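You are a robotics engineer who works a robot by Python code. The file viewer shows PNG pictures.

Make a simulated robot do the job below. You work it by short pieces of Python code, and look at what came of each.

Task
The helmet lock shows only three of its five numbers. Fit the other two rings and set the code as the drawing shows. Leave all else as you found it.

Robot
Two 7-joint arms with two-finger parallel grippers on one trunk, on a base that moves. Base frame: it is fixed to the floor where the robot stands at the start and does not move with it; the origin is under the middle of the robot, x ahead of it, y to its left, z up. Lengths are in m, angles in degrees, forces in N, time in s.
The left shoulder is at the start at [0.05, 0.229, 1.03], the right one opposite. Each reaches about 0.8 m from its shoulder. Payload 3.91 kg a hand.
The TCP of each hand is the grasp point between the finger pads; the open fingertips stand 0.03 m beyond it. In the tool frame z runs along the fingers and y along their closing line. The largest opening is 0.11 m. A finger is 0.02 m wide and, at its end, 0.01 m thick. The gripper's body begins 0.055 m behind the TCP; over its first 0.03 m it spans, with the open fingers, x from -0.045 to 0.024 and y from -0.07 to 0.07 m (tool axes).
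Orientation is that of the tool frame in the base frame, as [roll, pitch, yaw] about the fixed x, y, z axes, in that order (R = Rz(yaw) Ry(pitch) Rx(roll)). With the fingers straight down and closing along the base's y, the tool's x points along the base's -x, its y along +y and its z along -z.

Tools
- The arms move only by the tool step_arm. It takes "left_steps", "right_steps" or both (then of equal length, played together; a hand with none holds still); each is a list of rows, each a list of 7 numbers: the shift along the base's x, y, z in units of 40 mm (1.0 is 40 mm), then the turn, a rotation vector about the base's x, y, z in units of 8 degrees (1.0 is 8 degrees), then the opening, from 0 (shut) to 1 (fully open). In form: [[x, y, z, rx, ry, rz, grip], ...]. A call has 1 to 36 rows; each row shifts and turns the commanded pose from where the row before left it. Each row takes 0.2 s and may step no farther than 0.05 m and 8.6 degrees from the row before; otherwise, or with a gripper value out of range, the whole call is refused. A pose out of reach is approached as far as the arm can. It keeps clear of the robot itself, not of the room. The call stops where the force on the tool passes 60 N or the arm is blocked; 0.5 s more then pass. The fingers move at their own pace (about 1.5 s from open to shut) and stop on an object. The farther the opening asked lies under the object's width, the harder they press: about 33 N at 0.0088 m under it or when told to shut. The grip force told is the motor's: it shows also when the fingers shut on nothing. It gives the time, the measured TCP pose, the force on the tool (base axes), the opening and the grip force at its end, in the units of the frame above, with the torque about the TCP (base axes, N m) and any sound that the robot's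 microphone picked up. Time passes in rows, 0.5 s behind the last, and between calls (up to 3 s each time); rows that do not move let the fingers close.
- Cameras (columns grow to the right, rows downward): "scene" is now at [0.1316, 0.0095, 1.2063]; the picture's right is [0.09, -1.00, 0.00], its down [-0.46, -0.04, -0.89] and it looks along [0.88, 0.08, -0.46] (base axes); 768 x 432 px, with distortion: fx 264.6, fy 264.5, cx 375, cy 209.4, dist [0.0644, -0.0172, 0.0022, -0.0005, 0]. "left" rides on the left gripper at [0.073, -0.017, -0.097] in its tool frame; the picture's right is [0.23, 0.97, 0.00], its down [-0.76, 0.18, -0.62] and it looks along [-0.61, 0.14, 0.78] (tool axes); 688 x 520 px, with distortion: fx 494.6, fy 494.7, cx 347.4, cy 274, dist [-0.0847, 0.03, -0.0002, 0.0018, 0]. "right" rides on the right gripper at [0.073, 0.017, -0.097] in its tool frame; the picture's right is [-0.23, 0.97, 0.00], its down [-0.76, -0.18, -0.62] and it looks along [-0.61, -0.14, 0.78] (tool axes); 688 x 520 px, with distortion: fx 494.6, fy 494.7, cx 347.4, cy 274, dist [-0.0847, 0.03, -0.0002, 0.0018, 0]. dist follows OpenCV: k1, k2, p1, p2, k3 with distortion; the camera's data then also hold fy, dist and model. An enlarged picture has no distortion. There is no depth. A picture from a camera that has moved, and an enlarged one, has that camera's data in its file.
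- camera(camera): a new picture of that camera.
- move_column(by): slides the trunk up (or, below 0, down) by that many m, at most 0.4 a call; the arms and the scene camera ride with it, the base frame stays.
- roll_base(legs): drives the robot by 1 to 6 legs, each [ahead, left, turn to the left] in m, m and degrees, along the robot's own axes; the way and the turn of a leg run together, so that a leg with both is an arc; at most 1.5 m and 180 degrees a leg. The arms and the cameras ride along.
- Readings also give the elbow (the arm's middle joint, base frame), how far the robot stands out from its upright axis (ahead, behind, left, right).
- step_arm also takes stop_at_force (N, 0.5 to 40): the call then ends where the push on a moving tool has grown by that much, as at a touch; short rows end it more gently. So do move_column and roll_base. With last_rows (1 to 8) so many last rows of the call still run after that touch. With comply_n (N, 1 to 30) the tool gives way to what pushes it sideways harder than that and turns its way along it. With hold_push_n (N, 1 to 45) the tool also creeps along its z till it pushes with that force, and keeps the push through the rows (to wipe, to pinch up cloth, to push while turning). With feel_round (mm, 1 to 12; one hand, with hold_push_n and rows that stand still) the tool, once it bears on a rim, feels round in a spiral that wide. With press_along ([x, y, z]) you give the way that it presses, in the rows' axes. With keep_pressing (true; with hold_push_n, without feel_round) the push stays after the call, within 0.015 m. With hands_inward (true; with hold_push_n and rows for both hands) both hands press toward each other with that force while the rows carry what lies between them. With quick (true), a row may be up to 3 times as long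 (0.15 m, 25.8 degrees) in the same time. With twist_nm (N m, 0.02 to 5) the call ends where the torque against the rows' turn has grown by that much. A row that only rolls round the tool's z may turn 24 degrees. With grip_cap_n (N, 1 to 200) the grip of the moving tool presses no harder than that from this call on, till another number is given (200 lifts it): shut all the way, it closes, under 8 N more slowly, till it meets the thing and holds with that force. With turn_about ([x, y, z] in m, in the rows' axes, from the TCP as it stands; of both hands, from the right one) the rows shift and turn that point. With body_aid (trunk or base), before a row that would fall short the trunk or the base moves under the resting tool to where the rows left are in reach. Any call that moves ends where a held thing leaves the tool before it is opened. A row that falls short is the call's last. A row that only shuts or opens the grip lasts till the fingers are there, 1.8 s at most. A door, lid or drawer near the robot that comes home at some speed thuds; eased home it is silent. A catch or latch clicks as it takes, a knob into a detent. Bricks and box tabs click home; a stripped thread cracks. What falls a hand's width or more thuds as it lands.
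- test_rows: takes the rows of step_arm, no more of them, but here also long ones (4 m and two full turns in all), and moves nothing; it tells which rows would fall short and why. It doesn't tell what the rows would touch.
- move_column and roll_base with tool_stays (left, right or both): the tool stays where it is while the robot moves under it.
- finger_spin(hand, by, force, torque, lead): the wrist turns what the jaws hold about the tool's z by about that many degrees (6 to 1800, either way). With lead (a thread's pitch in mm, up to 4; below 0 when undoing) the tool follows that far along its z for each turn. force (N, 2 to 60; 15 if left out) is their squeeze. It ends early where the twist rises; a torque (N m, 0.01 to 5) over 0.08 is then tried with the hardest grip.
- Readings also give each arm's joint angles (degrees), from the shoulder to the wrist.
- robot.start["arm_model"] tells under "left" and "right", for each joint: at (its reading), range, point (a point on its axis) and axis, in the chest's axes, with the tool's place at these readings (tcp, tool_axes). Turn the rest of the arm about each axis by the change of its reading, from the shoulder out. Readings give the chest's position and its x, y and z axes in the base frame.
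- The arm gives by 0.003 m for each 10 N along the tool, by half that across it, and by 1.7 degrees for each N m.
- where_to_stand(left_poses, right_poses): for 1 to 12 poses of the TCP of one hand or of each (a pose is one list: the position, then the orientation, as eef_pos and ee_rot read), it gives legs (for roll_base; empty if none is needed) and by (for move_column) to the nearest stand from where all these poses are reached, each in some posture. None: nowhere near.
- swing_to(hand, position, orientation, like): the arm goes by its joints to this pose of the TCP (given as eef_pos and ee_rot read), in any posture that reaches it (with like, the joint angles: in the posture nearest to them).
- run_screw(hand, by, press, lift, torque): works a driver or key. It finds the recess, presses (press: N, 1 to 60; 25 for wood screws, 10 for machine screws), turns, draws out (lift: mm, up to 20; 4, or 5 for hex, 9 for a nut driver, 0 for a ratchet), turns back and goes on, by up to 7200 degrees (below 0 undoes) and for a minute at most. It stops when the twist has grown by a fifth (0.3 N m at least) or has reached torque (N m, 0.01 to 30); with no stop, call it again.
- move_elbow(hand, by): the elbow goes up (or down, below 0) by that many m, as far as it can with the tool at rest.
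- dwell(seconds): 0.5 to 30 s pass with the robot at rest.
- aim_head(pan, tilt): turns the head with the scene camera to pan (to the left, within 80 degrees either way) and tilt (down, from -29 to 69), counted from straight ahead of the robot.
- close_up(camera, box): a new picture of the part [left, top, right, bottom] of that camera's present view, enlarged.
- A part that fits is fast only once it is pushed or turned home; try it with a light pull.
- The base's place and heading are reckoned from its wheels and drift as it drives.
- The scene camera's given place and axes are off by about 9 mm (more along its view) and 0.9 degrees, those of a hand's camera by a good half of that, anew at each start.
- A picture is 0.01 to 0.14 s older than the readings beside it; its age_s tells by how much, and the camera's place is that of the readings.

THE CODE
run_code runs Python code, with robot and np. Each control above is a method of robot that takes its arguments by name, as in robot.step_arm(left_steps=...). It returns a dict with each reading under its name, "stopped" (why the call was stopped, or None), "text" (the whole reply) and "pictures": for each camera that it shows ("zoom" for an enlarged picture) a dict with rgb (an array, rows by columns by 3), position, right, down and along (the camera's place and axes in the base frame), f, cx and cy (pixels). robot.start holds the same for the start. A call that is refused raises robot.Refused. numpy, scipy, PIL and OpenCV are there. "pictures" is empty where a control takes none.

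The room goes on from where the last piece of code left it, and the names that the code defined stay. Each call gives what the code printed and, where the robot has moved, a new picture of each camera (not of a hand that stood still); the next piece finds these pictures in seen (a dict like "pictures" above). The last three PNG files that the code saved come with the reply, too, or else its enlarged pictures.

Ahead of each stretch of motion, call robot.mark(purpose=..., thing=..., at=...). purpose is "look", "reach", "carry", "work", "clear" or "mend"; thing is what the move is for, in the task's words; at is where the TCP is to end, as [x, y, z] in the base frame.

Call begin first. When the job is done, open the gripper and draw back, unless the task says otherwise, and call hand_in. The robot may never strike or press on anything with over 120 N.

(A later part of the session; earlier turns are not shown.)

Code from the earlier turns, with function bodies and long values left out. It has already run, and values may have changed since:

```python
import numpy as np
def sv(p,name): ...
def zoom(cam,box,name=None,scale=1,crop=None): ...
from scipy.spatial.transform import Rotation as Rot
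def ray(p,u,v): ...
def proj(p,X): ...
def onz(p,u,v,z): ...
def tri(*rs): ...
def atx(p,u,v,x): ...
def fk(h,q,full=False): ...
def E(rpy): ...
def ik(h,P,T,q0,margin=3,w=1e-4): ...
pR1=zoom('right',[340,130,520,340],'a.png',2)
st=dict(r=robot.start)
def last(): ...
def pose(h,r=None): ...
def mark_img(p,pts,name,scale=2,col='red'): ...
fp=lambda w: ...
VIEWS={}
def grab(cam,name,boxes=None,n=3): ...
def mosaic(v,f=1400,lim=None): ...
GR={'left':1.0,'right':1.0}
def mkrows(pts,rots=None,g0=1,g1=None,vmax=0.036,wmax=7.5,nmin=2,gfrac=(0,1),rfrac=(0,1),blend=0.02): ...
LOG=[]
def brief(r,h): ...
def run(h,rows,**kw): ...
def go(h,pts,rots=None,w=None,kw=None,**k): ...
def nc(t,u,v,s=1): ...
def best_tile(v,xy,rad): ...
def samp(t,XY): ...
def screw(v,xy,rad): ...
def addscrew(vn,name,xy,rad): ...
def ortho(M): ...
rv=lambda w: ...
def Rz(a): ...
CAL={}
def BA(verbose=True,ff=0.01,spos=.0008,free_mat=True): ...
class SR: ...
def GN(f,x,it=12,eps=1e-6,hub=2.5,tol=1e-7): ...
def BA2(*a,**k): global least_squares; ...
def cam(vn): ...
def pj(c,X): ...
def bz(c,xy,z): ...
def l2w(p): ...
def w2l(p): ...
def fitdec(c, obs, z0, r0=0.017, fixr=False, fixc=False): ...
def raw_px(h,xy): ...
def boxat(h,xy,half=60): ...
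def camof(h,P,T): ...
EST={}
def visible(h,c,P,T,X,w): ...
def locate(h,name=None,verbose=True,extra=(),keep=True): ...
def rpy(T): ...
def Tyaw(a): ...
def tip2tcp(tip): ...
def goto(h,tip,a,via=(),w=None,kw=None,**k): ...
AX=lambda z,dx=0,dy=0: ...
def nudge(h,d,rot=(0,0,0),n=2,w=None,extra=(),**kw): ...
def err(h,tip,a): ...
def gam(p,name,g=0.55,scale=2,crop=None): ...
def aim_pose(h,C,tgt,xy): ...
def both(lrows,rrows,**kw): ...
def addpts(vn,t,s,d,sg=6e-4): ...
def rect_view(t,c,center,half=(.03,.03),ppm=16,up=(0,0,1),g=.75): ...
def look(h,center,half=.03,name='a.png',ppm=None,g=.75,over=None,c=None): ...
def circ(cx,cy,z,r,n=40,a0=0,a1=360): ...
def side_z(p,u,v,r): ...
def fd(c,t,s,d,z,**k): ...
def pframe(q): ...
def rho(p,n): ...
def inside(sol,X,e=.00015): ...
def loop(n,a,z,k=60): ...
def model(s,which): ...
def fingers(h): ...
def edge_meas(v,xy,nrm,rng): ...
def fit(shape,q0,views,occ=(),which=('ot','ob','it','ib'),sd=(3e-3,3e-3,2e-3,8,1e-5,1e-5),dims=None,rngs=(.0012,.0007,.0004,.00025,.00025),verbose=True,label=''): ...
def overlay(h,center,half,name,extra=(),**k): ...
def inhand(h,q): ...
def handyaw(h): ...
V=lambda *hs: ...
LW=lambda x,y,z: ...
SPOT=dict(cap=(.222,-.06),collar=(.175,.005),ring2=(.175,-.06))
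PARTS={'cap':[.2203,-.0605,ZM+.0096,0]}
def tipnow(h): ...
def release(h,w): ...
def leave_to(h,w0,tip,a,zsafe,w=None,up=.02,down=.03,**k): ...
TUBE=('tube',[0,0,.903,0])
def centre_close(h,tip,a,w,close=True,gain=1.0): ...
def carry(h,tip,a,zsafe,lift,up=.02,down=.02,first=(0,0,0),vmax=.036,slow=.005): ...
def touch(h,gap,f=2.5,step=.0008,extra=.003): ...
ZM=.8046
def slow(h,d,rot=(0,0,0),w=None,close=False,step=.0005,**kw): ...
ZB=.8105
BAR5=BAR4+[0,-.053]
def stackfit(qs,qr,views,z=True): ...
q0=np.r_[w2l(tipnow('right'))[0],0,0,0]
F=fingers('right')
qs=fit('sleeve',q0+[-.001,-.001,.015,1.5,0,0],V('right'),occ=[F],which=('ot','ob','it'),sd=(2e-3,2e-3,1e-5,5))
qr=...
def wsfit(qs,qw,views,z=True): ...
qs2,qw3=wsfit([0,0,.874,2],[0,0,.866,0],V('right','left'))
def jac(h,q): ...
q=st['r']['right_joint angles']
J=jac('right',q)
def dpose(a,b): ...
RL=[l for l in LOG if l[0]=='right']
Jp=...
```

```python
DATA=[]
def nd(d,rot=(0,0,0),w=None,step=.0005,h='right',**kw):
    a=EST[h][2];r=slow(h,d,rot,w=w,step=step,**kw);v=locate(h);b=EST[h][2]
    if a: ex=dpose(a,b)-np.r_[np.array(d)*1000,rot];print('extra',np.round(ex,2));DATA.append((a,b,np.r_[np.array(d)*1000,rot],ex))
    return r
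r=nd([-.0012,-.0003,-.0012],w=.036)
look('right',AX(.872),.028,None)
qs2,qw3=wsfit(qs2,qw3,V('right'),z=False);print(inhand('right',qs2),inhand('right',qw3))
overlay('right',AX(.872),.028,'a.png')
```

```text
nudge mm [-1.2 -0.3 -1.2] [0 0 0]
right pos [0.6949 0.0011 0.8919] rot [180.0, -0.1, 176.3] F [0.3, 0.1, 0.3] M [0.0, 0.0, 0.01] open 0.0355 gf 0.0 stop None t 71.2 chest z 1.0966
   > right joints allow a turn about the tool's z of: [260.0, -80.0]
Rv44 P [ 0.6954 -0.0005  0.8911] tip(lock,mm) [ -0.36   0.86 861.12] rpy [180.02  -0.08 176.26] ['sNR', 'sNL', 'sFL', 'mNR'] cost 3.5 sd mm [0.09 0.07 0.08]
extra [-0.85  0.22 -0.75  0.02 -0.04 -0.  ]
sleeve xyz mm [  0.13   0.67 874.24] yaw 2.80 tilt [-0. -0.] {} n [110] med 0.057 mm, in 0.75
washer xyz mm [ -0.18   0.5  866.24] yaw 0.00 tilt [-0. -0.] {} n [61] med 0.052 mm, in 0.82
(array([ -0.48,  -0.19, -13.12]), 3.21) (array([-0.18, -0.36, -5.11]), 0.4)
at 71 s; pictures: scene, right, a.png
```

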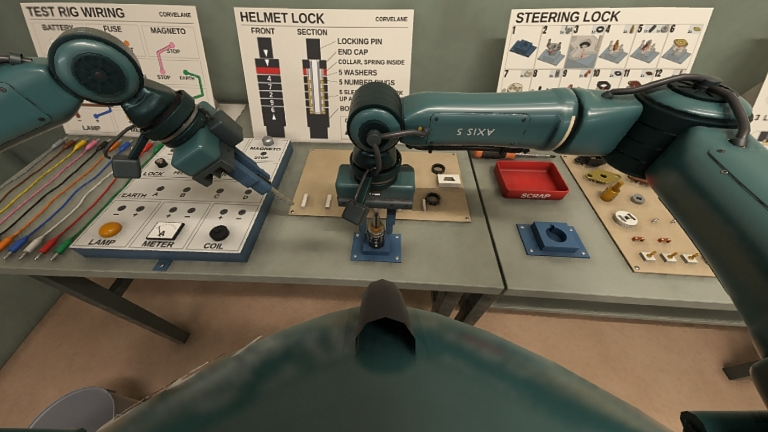

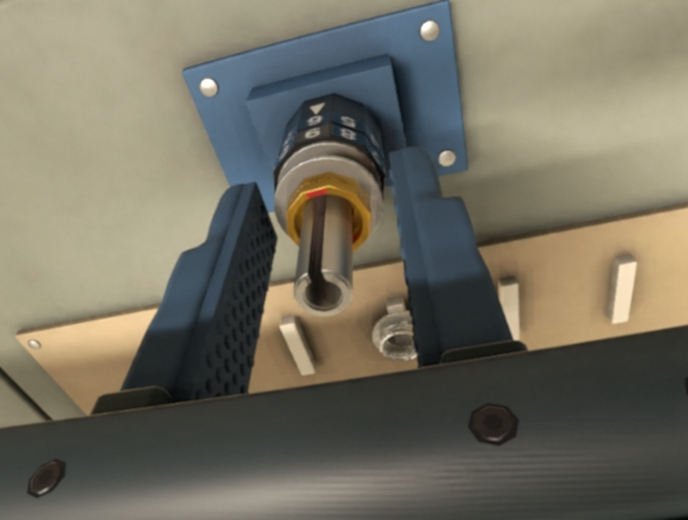

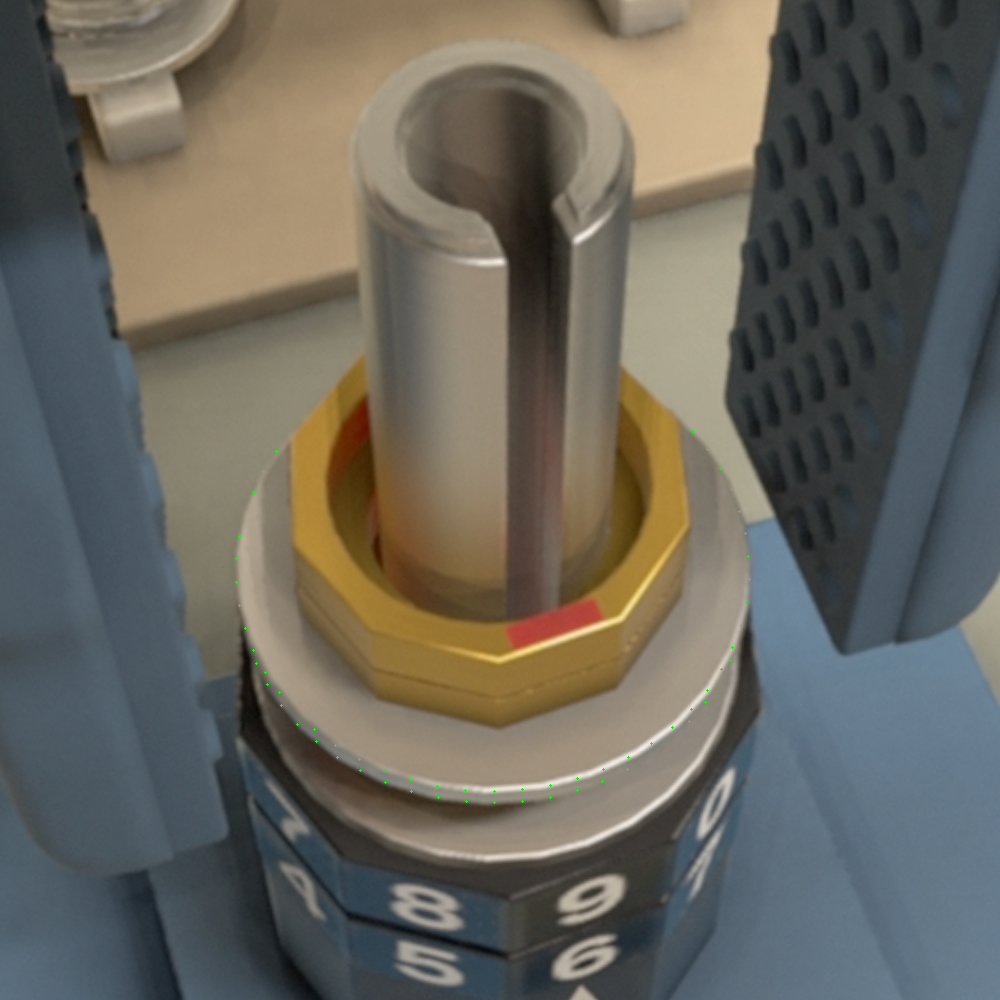

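```python
RL=[l for l in LOG if l[0]=='right']
cum=np.cumsum([l[1] for l in RL],0)
pairs=[('Rv7',0),('Rv9',1),('Rv13',5),('Rv14',6),('Rv16',7),('Rv17',8),('Rv19',10),('Rv21',11),('Rv22',12),('Rv23',13),('Rv24',15),('Rv26',16),('Rv27',17),('Rv28',18),('Rv32',20),('Rv34',21),('Rv35',22),('Rv37',23),('Rv39',24),('Rv40',25),('Rv42',27),('Rv44',28)]
for vn,i in pairs:
    P,T=CAL['C'][vn][2:];rd=np.array(RL[i][3]['right_eef_pos'])
    tilt=np.degrees(T[:2,2]) # direction of tool z
    print(vn,'cmd step',np.round(RL[i][1][:3]*1000,1),'\tP-cmd',np.round((P-cum[i][:3]-[.6874,-.1795,1.0379])*1000,2),'\ttilt(x,y)-cmd',np.round(tilt-[-cum[i][4],cum[i][3]],2),'\tread-P',np.round((rd-P)*1000,1),len(VIEWS[vn]['obs']))
```

```text
Rv7 cmd step [  8.1 178.4 -90.9] 	P-cmd [ 0.95 -0.27  0.84] 	tilt(x,y)-cmd [-0.3   0.07] 	read-P [ 0.1 -0.1 -0.5] 2
Rv9 cmd step [ -0.8   0.  -21.1] 	P-cmd [-0.1   0.12  1.17] 	tilt(x,y)-cmd [-0.04  0.1 ] 	read-P [-0.1 -0.4 -0.6] 2
Rv13 cmd step [0. 0. 0.] 	P-cmd [0.47 0.33 1.18] 	tilt(x,y)-cmd [0.06 0.13] 	read-P [ 0.6 -0.1  0.4] 3
Rv14 cmd step [0. 0. 4.] 	P-cmd [0.79 1.06 2.02] 	tilt(x,y)-cmd [0.13 0.16] 	read-P [-0.6  0.4 -0.5] 3
Rv16 cmd step [217.5 -73.9 -90.6] 	P-cmd [0.49 0.47 2.28] 	tilt(x,y)-cmd [0.03 0.1 ] 	read-P [ 0.6 -0.6 -0.1] 0
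Rv17 cmd step [ 0.   0.  -8.4] 	P-cmd [0.06 0.43 4.34] 	tilt(x,y)-cmd [0.04 0.08] 	read-P [ 0.6  0.1 -0.3] 0
Rv19 cmd step [-217.4   73.5   82.1] 	P-cmd [-0.19  3.04  3.32] 	tilt(x,y)-cmd [ 0.12 -0.06] 	read-P [-0.6  0.6  0.2] 5
Rv21 cmd step [ 0.3 -2.6  1. ] 	P-cmd [0.34 1.75 4.06] 	tilt(x,y)-cmd [0.17 0.38] 	read-P [-0.2  0.7 -1.2] 4
Rv22 cmd step [174.5  -3.9 -77.7] 	P-cmd [-0.84 -0.26  3.94] 	tilt(x,y)-cmd [0.05 0.34] 	read-P [0.1 0.  0.1] 0
Rv23 cmd step [ 0.   0.  -7.3] 	P-cmd [-0.28  0.28  9.33] 	tilt(x,y)-cmd [0.06 0.32] 	read-P [ 0.6  0.1 -0.7] 0
Rv24 cmd step [-174.4    6.7   72.7] 	P-cmd [1.35 0.5  8.05] 	tilt(x,y)-cmd [-0.04  0.17] 	read-P [0.5 1.  0.4] 4
Rv26 cmd step [-1.6 -0.1  1.3] 	P-cmd [ 1.34 -0.44  8.73] 	tilt(x,y)-cmd [-0.05  0.17] 	read-P [ 0.  -0.8 -0.3] 5
Rv27 cmd step [108.2   1.7 -69.5] 	P-cmd [2.15 1.11 8.98] 	tilt(x,y)-cmd [0.07 0.01] 	read-P [-0.1 -0.1  0.3] 0
Rv28 cmd step [ 0.  -0.6 -6.9] 	P-cmd [-0.17  0.59 12.37] 	tilt(x,y)-cmd [-0.01  0.05] 	read-P [-0.3  0.1  0.2] 0
Rv32 cmd step [-106.8   -1.2   58.8] 	P-cmd [-0.92 -0.44 12.05] 	tilt(x,y)-cmd [-0.16  0.37] 	read-P [ 0.1  0.7 -1.5] 4
Rv34 cmd step [ 0.9  0.8 -0.1] 	P-cmd [-0.18 -0.52 13.14] 	tilt(x,y)-cmd [-0.17  0.33] 	read-P [-0.4  0.2 -0.7] 4
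Rv35 cmd step [0. 0. 0.] 	P-cmd [ 0.01 -0.62 13.09] 	tilt(x,y)-cmd [-0.16  0.34] 	read-P [-0.4  0.2 -0.6] 4
Rv37 cmd step [ 0.   0.4 13. ] 	P-cmd [-0.22  0.68 12.68] 	tilt(x,y)-cmd [-0.12  0.32] 	read-P [ 0.6 -0.2 -0.2] 4
Rv39 cmd step [170.4 -71.5 -70.1] 	P-cmd [ 0.45 -0.27 11.91] 	tilt(x,y)-cmd [0.1  0.13] 	read-P [ 1.2  0.4 -0.7] 1
Rv40 cmd step [ 0.   0.  -6.7] 	P-cmd [ 0.57 -0.43 15.4 ] 	tilt(x,y)-cmd [0.11 0.14] 	read-P [-0.4  0.6 -1. ] 1
Rv42 cmd step [-172.    71.2   55.5] 	P-cmd [ 2.35  0.58 15.96] 	tilt(x,y)-cmd [-0.05  0.08] 	read-P [0.2 0.9 0.2] 3
Rv44 cmd step [-1.2 -0.3 -1.2] 	P-cmd [ 1.48  0.79 15.21] 	tilt(x,y)-cmd [-0.    0.09] 	read-P [-0.5  1.6  0.8] 4
at 71 s; pictures: none, as the robot has not moved
```

```python
r=run('right',[[0,0,0,0,0,0,0]],grip_cap_n=7)
v=locate('right');vL=locate('left')
look('right',AX(.872),.028,None);look('left',AX(.87),.028,None)
qs2,qw3=wsfit(qs2,qw3,V('right','left'));print(inhand('right',qs2),inhand('right',qw3))
overlay('right',AX(.872),.028,'a.png');overlay('left',AX(.87),.028,'b.png')
```

```text
right pos [0.6944 0.0011 0.8919] rot [180.0, -0.1, 176.3] F [-0.8, 0.7, 0.2] M [-0.04, 0.01, 0.01] open 0.0295 gf 5.6 stop None t 72.6 chest z 1.0966
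   > right joints allow a turn about the tool's z of: [260.0, -80.0]
Rv45 P [ 0.6948 -0.0005  0.8911] tip(lock,mm) [ -0.9    0.8  861.15] rpy [180.02  -0.08 176.26] ['sNR', 'sNL', 'sFL', 'mNR'] cost 3.6 sd mm [0.09 0.07 0.08]
Lv46 P [0.733  0.1958 0.9592] tip(lock,mm) [ 30.83 187.01 932.17] rpy [179.85  25.81 108.96] ['sNR', 'sNL', 'sFL', 'mNR', 'mNL', 'mFL'] cost 2.6 sd mm [0.15 0.13 0.15]
sleeve xyz mm [  0.45   0.36 873.84] yaw 3.21 tilt [-0. -0.] {} n [109] med 0.046 mm, in 0.83
washer xyz mm [ -0.13   0.81 866.56] yaw -0.00 tilt [0. 0.] {} n [47, 24] med 0.057 mm, in 0.68
(array([ -1.33,  -0.44, -12.69]), 3.61) (array([-0.76,  0.01, -5.41]), 0.4)
at 73 s; pictures: scene, right, a.png, b.png
```

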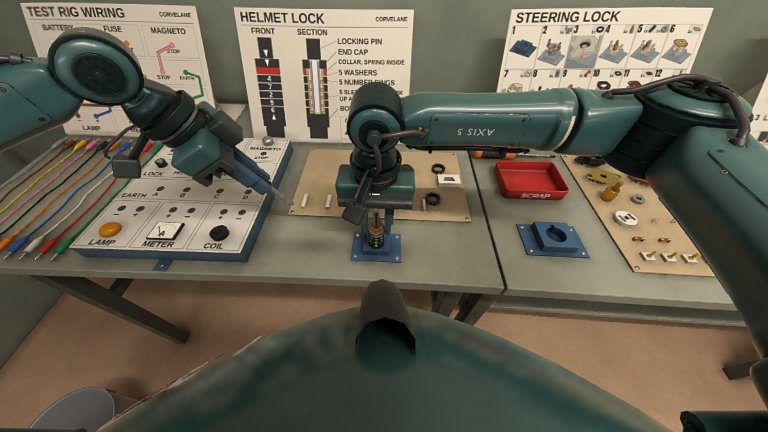

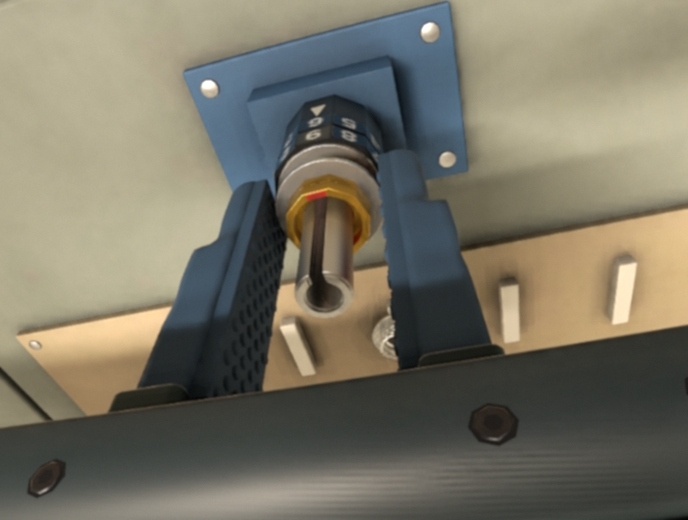

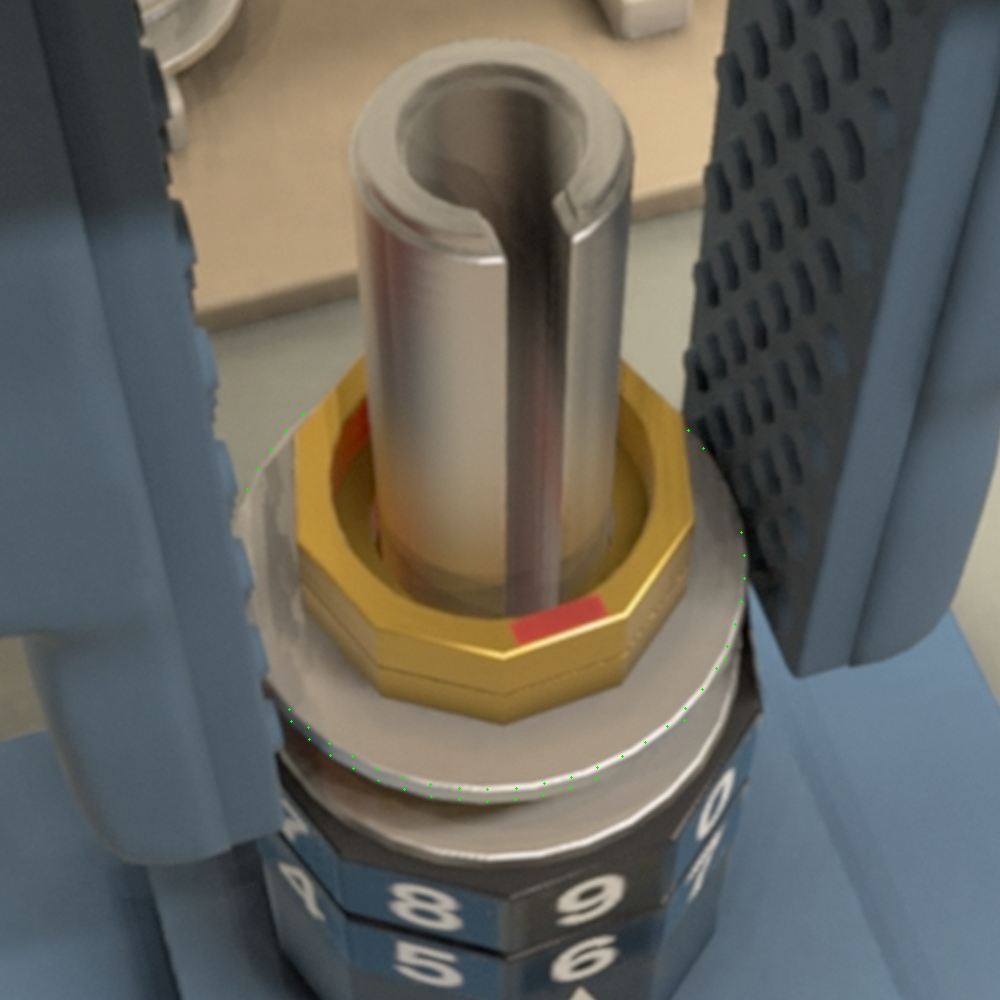

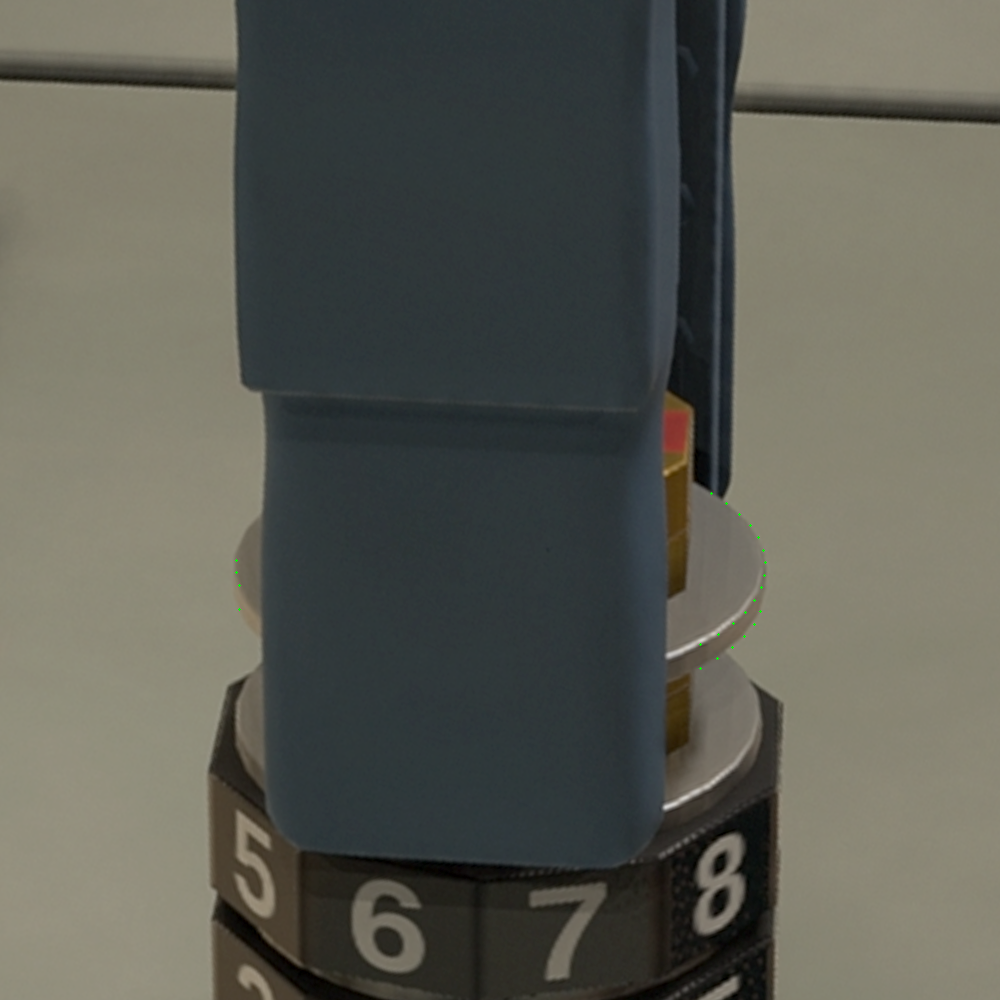

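```python
tipz=ZB-.0038
robot.mark(purpose='carry',thing='third washer with the second sleeve',at=list(tip2tcp(LW(*BAR5,tipz))))
rows=[[0,-.00015/.04,s/.04,0,0,0,0] for s in(.001,.002,.003)]+[[0,0,s/.04,0,0,0,0] for s in(.004,.005,.005,.005,.005,.006,.006,.006)]
r=run('right',rows,grip_cap_n=15)
v=locate('right')
p=look('left',AX(.89),.04,'b.png');p=look('right',AX(.915),.028,'a.png')
```

```text
right pos [ 0.6938 -0.0011  0.9392] rot [180.0, -0.2, 176.3] F [-0.5, -0.3, -0.2] M [-0.01, -0.01, 0.01] open 0.0289 gf 15.8 stop None t 75.1 chest z 1.0966
   > right joints allow a turn about the tool's z of: [260.0, -80.0]
Rv47 P [ 0.6938 -0.0014  0.9402] tip(lock,mm) [ -1.88  -0.1  910.15] rpy [179.99  -0.09 176.28] ['sNR', 'sFR', 'sFL', 'mNR'] cost 2.9 sd mm [0.16 0.12 0.13]
at 75 s; pictures: scene, right, b.png, a.png
```

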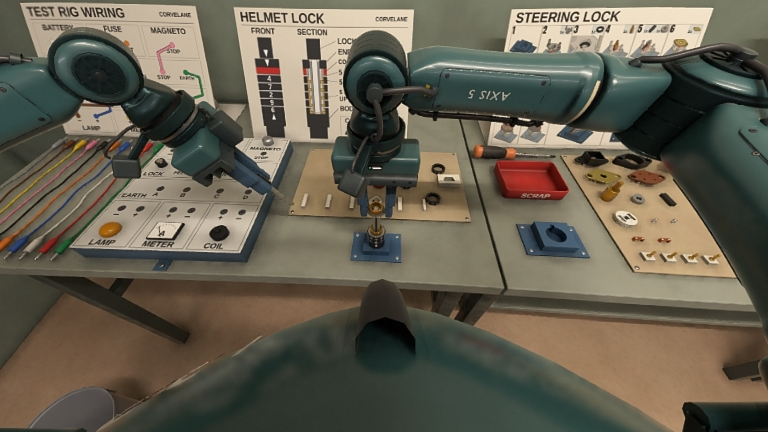

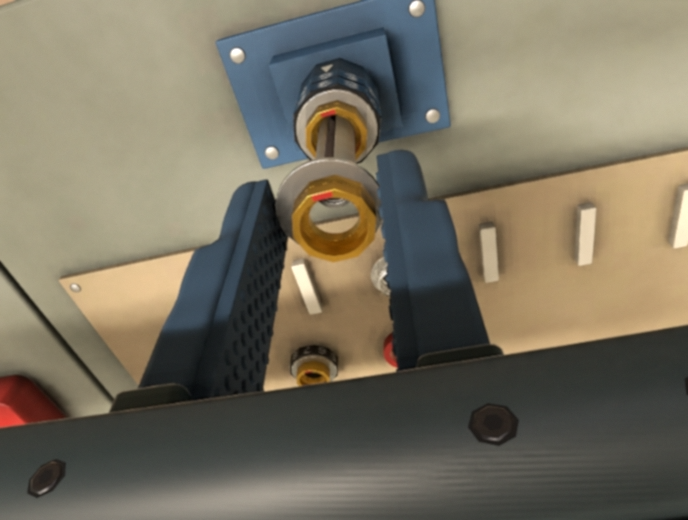

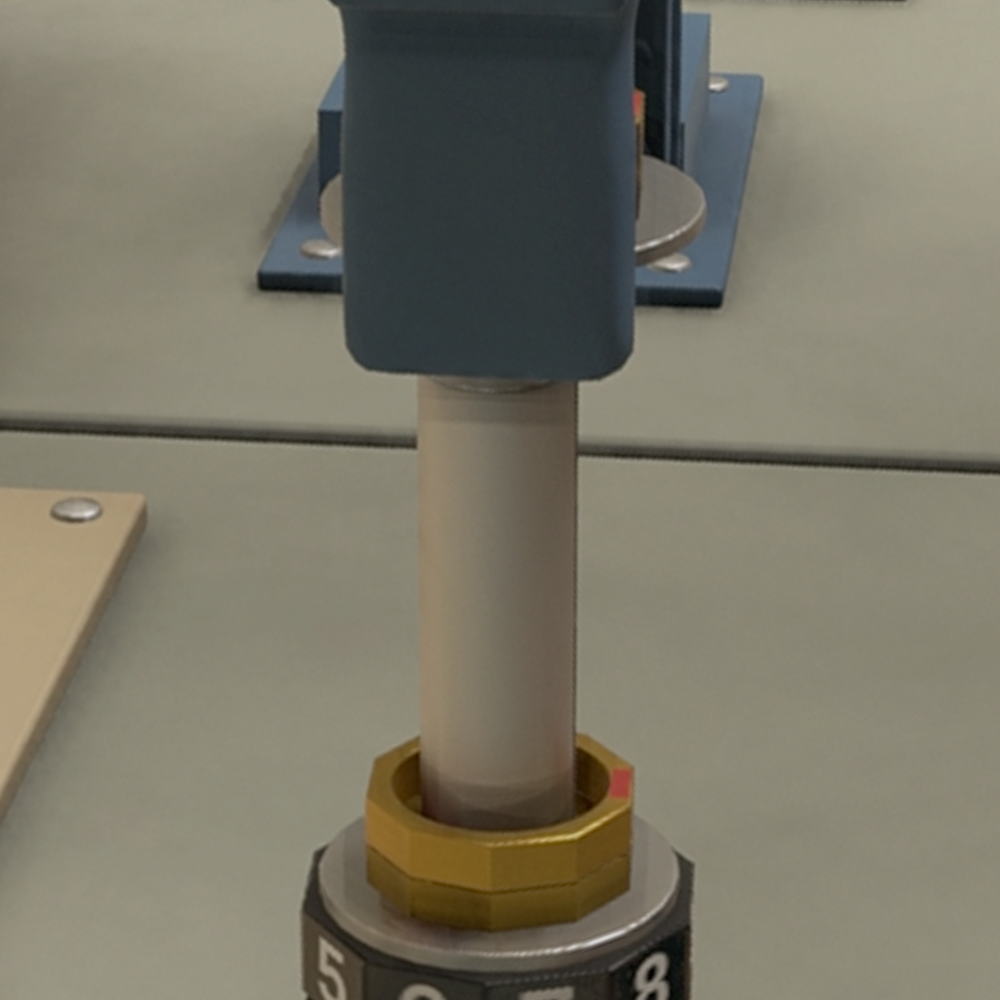

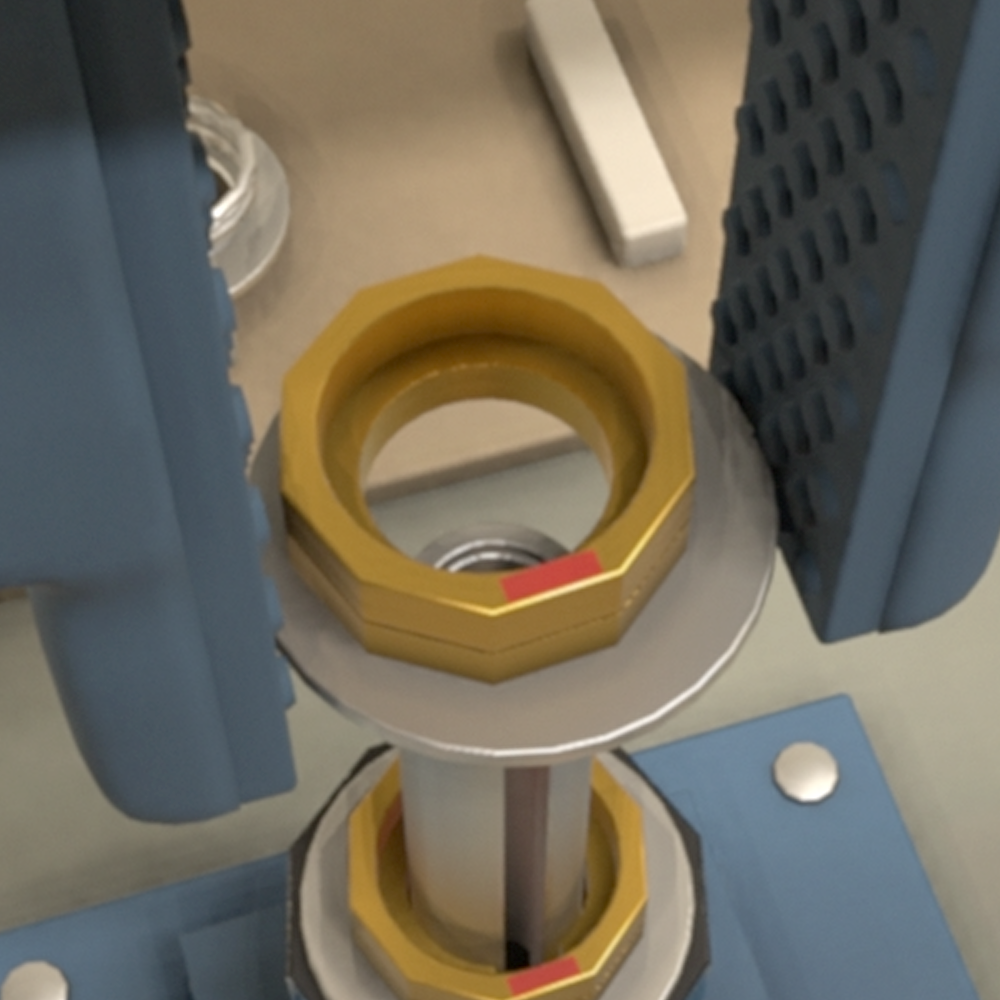

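```python
vL=locate('left');look('left',AX(.915),.025,None);look('right',AX(.915),.028,None)
qs2,qw3=wsfit([0,.0005,.9235,3],[-.0011,-.0001,.9155,0],V('right','left'));print(inhand('right',qs2),inhand('right',qw3))
r=carry('right',LW(BAR5[0],BAR5[1]-.0005,tipz+.004),0,.925,0,up=.006,vmax=.025)
v=locate('right')
p=zoom('scene',[384,190,418,220]);gam(p,'a.png',g=.8)
p=look('right',LW(*BAR5,.815),.03,'b.png')
```

```text
Lv48 P [0.733  0.1959 0.9592] tip(lock,mm) [ 30.81 187.07 932.15] rpy [179.85  25.82 108.96] ['sNR', 'sNL', 'sFL', 'mNL', 'mFL'] cost 2.7 sd mm [0.15 0.15 0.16]
sleeve xyz mm [ -0.14   0.85 923.28] yaw 2.89 tilt [-0. -0.] {} n [143] med 0.061 mm, in 0.79
washer xyz mm [ -1.03  -0.17 915.38] yaw -0.00 tilt [-0.  0.] {} n [44, 29] med 0.050 mm, in 0.75
(array([ -1.71,   0.97, -13.14]), 3.27) (array([-0.84, -0.06, -5.23]), 0.38)
right pos [ 0.8012 -0.0529  0.8397] rot [179.8, 0.2, 177.0] F [0.0, -0.6, -0.4] M [0.0, 0.0, 0.04] open 0.0289 gf 14.6 stop None t 78.0 chest z 1.0966
   > right joints allow a turn about the tool's z of: [300.0, -60.0]
Rv49 P [ 0.8015 -0.0533  0.8397] tip(lock,mm) [108.78 -45.57 809.7 ] rpy [179.88   0.19 176.96] [] cost 1.1 sd mm [0.57 0.57 0.57]
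at 78 s; pictures: scene, right, a.png, b.png
```

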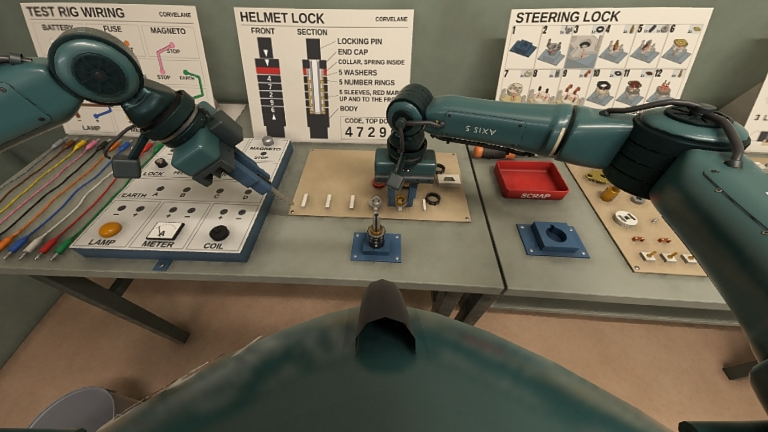

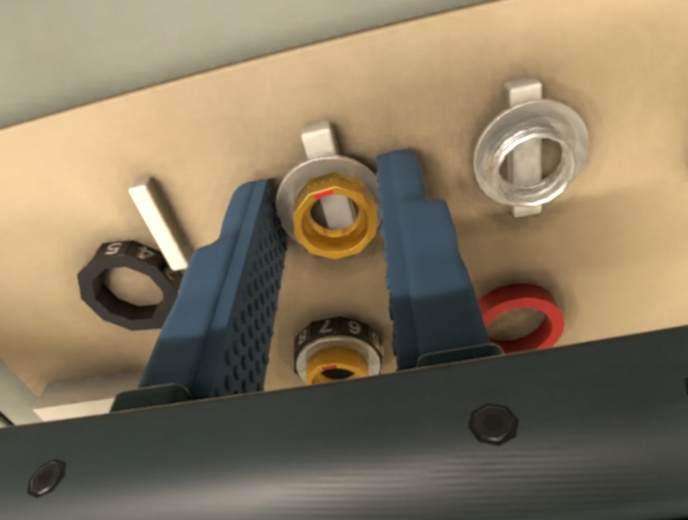

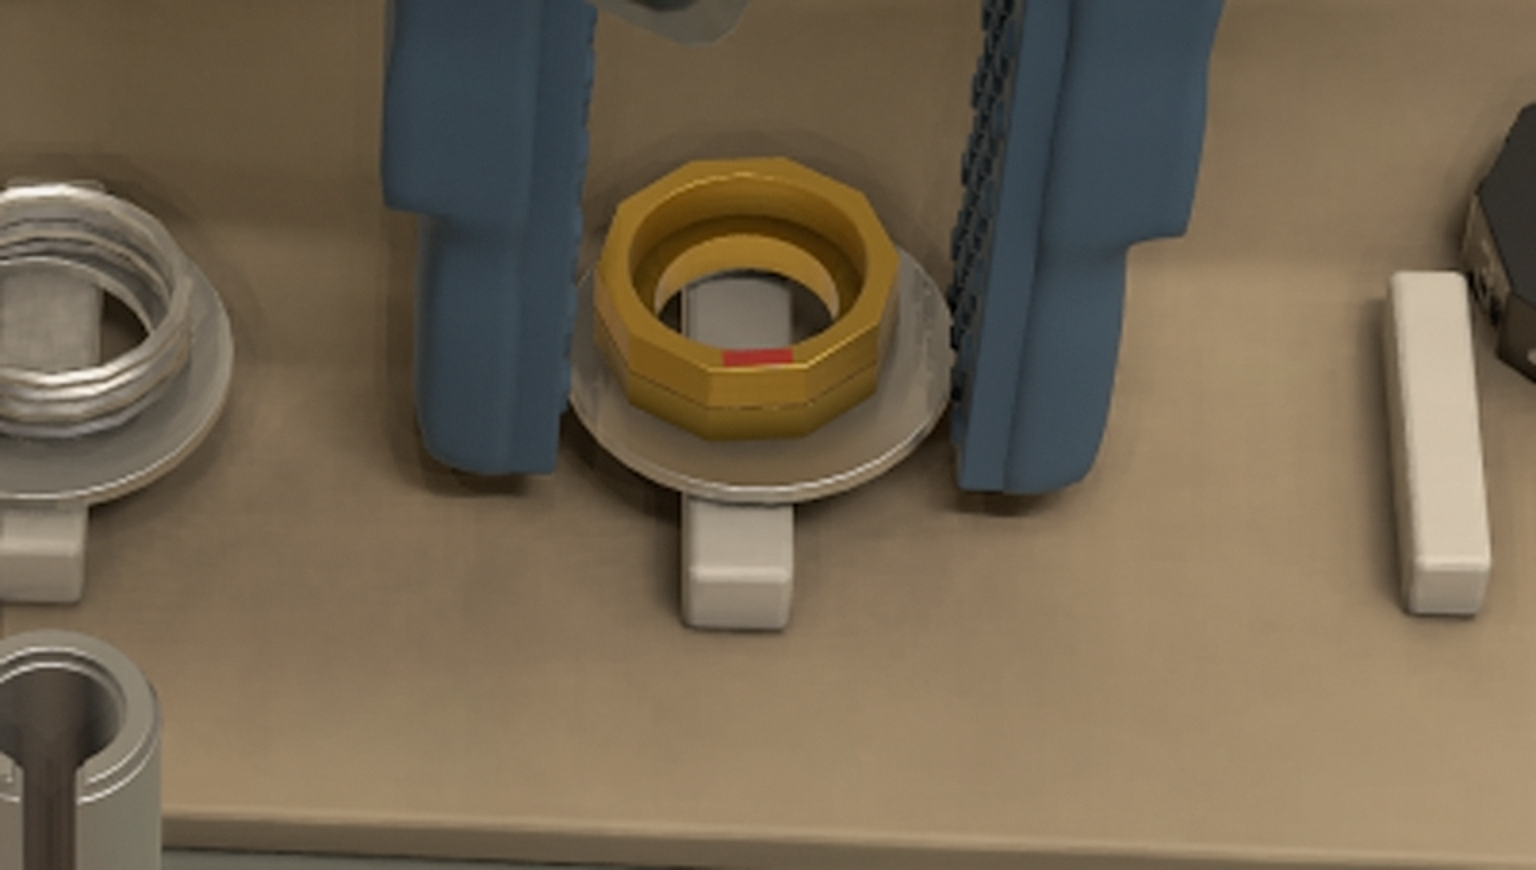

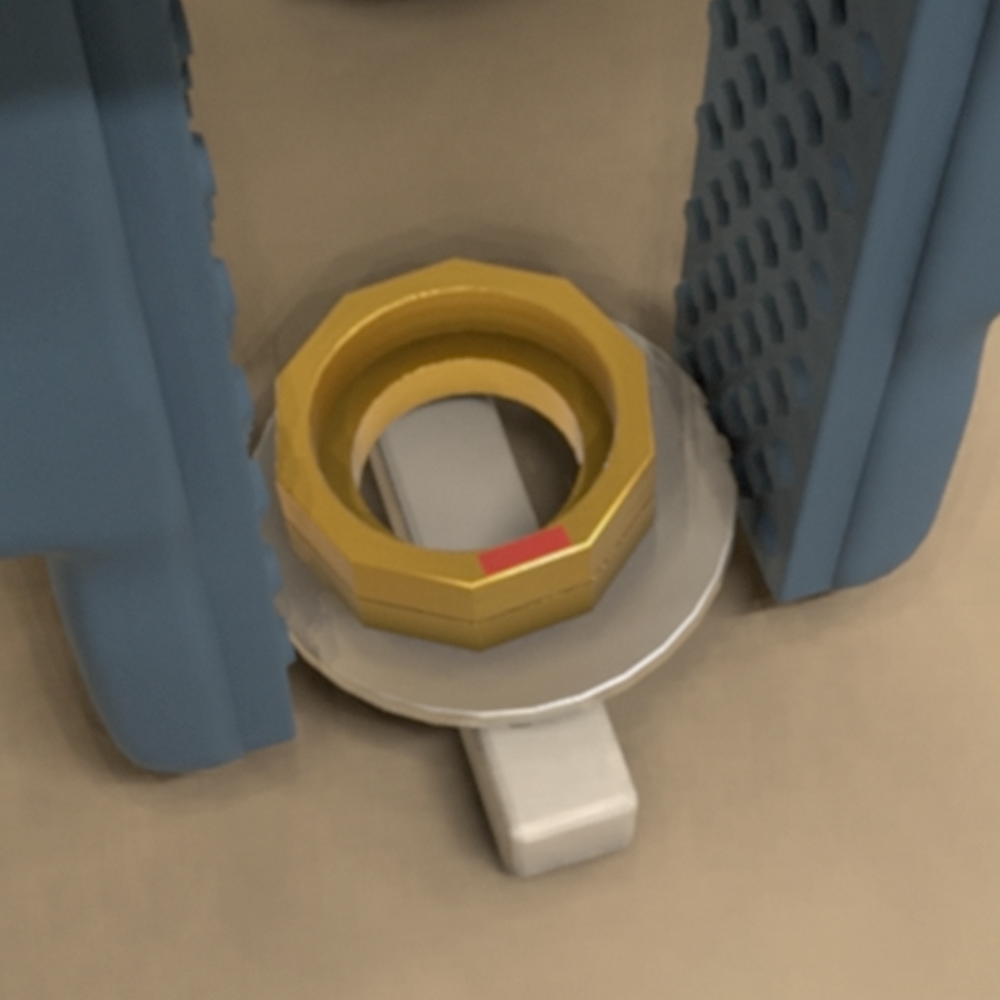

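```python
g=GR['right']
rows=[[0,.0003/.04,-.0008/.04,0,0,0,g]]*2+[[0,0,-.0006/.04,0,0,0,g]]*8
r=run('right',rows,stop_at_force=1.8)
robot.mark(purpose='clear',thing='third washer with the second sleeve',at=list(pose('right')[0]))
release('right',.042)
v=locate('right')
look('right',LW(*BAR5,.815),.03,None)
qs2,qw3=wsfit([BAR5[0]+.002,BAR5[1],ZB+.0095,3],[BAR5[0]+.001,BAR5[1]-.0005,ZB+.0015,0],V('right'),z=False)
p=look('right',LW(*BAR5,.815),.03,'c.png')
gA=w2l(bz(cam('R1'),nc(pR1,774,344,2),ZM+.0076))[0];gB=w2l(bz(cam('R1'),nc(pR1,681,852,2),ZM+.0076))[0];print(gA,gB)
qA=fit('ring',[*gA,8],['R1','L2'],sd=(3e-3,3e-3,1e-3,10),dims=dict(ai=5e-4),rngs=(.002,.0012,.0007,.0004,.0003),label='A')
qB=fit('ring',[*gB,10],['R1'],sd=(3e-3,3e-3,1e-5,10),rngs=(.002,.0012,.0007,.0004,.0003),label='B')
look('right',l2w(qA[:3])[0],.03,None)
qA2=fit('ring',qA,V('right'),occ=[fingers('right')],sd=(3e-3,3e-3,1e-5,10),dims=dict(ai=5e-4),label='A now');overlay('right',l2w(qA[:3])[0],.035,'a.png')
p=zoom('scene',[415,155,465,215]);gam(p,'b.png',g=.7)
```

```text
right pos [ 0.8022 -0.0543  0.8397] rot [179.9, 0.2, 176.8] F [0.3, 0.8, 0.2] M [0.02, 0.02, 0.01] open 0.0289 gf 14.6 stop stopped in row 3 (right hand): the force on the tool changed by as much as was asked; the commanded pose now lies on the row's line, as far along as the tool got t 79.1 chest z 1.0966
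   > right joints allow a turn about the tool's z of: [300.0, -60.0]
   > stopped in row 3 (right hand): the force on the tool changed by as much as was asked; the commanded pose now lies on the row's line, as far along as the tool got
right pos [ 0.8022 -0.0542  0.8397] rot [179.9, 0.2, 176.8] F [-0.1, -0.7, -0.7] M [0.01, -0.02, 0.0] open 0.0417 gf 0.1 stop None t 79.9 chest z 1.0966
   > right joints allow a turn about the tool's z of: [300.0, -60.0]
Rv50 P [ 0.8023 -0.0538  0.8397] tip(lock,mm) [109.61 -46.08 809.66] rpy [179.88   0.21 176.79] [] cost 0.3 sd mm [0.57 0.57 0.57]
sleeve xyz mm [109.79 -46.08 820.  ] yaw 4.13 tilt [ 0. -0.] {} n [91] med 0.087 mm, in 0.54
washer xyz mm [110.65 -46.23 812.12] yaw -0.00 tilt [0. 0.] {} n [58] med 0.138 mm, in 0.40
[ 0.1271 -0.1195  0.8122] [ 0.2278 -0.1407  0.8122]
A xyz mm [ 127.34 -119.53  812.69] yaw -5.37 tilt [ 0. -0.] {'ai': 11.23} n [163, 165] med 0.081 mm, in 0.60
B xyz mm [ 228.34 -140.67  812.2 ] yaw 3.09 tilt [0. 0.] {} n [168] med 0.077 mm, in 0.57
A now xyz mm [ 127.61 -119.07  812.69] yaw -6.59 tilt [0. 0.] {'ai': 11.26} n [95] med 0.049 mm, in 0.65
at 80 s; pictures: scene, right, c.png, a.png, b.png
```

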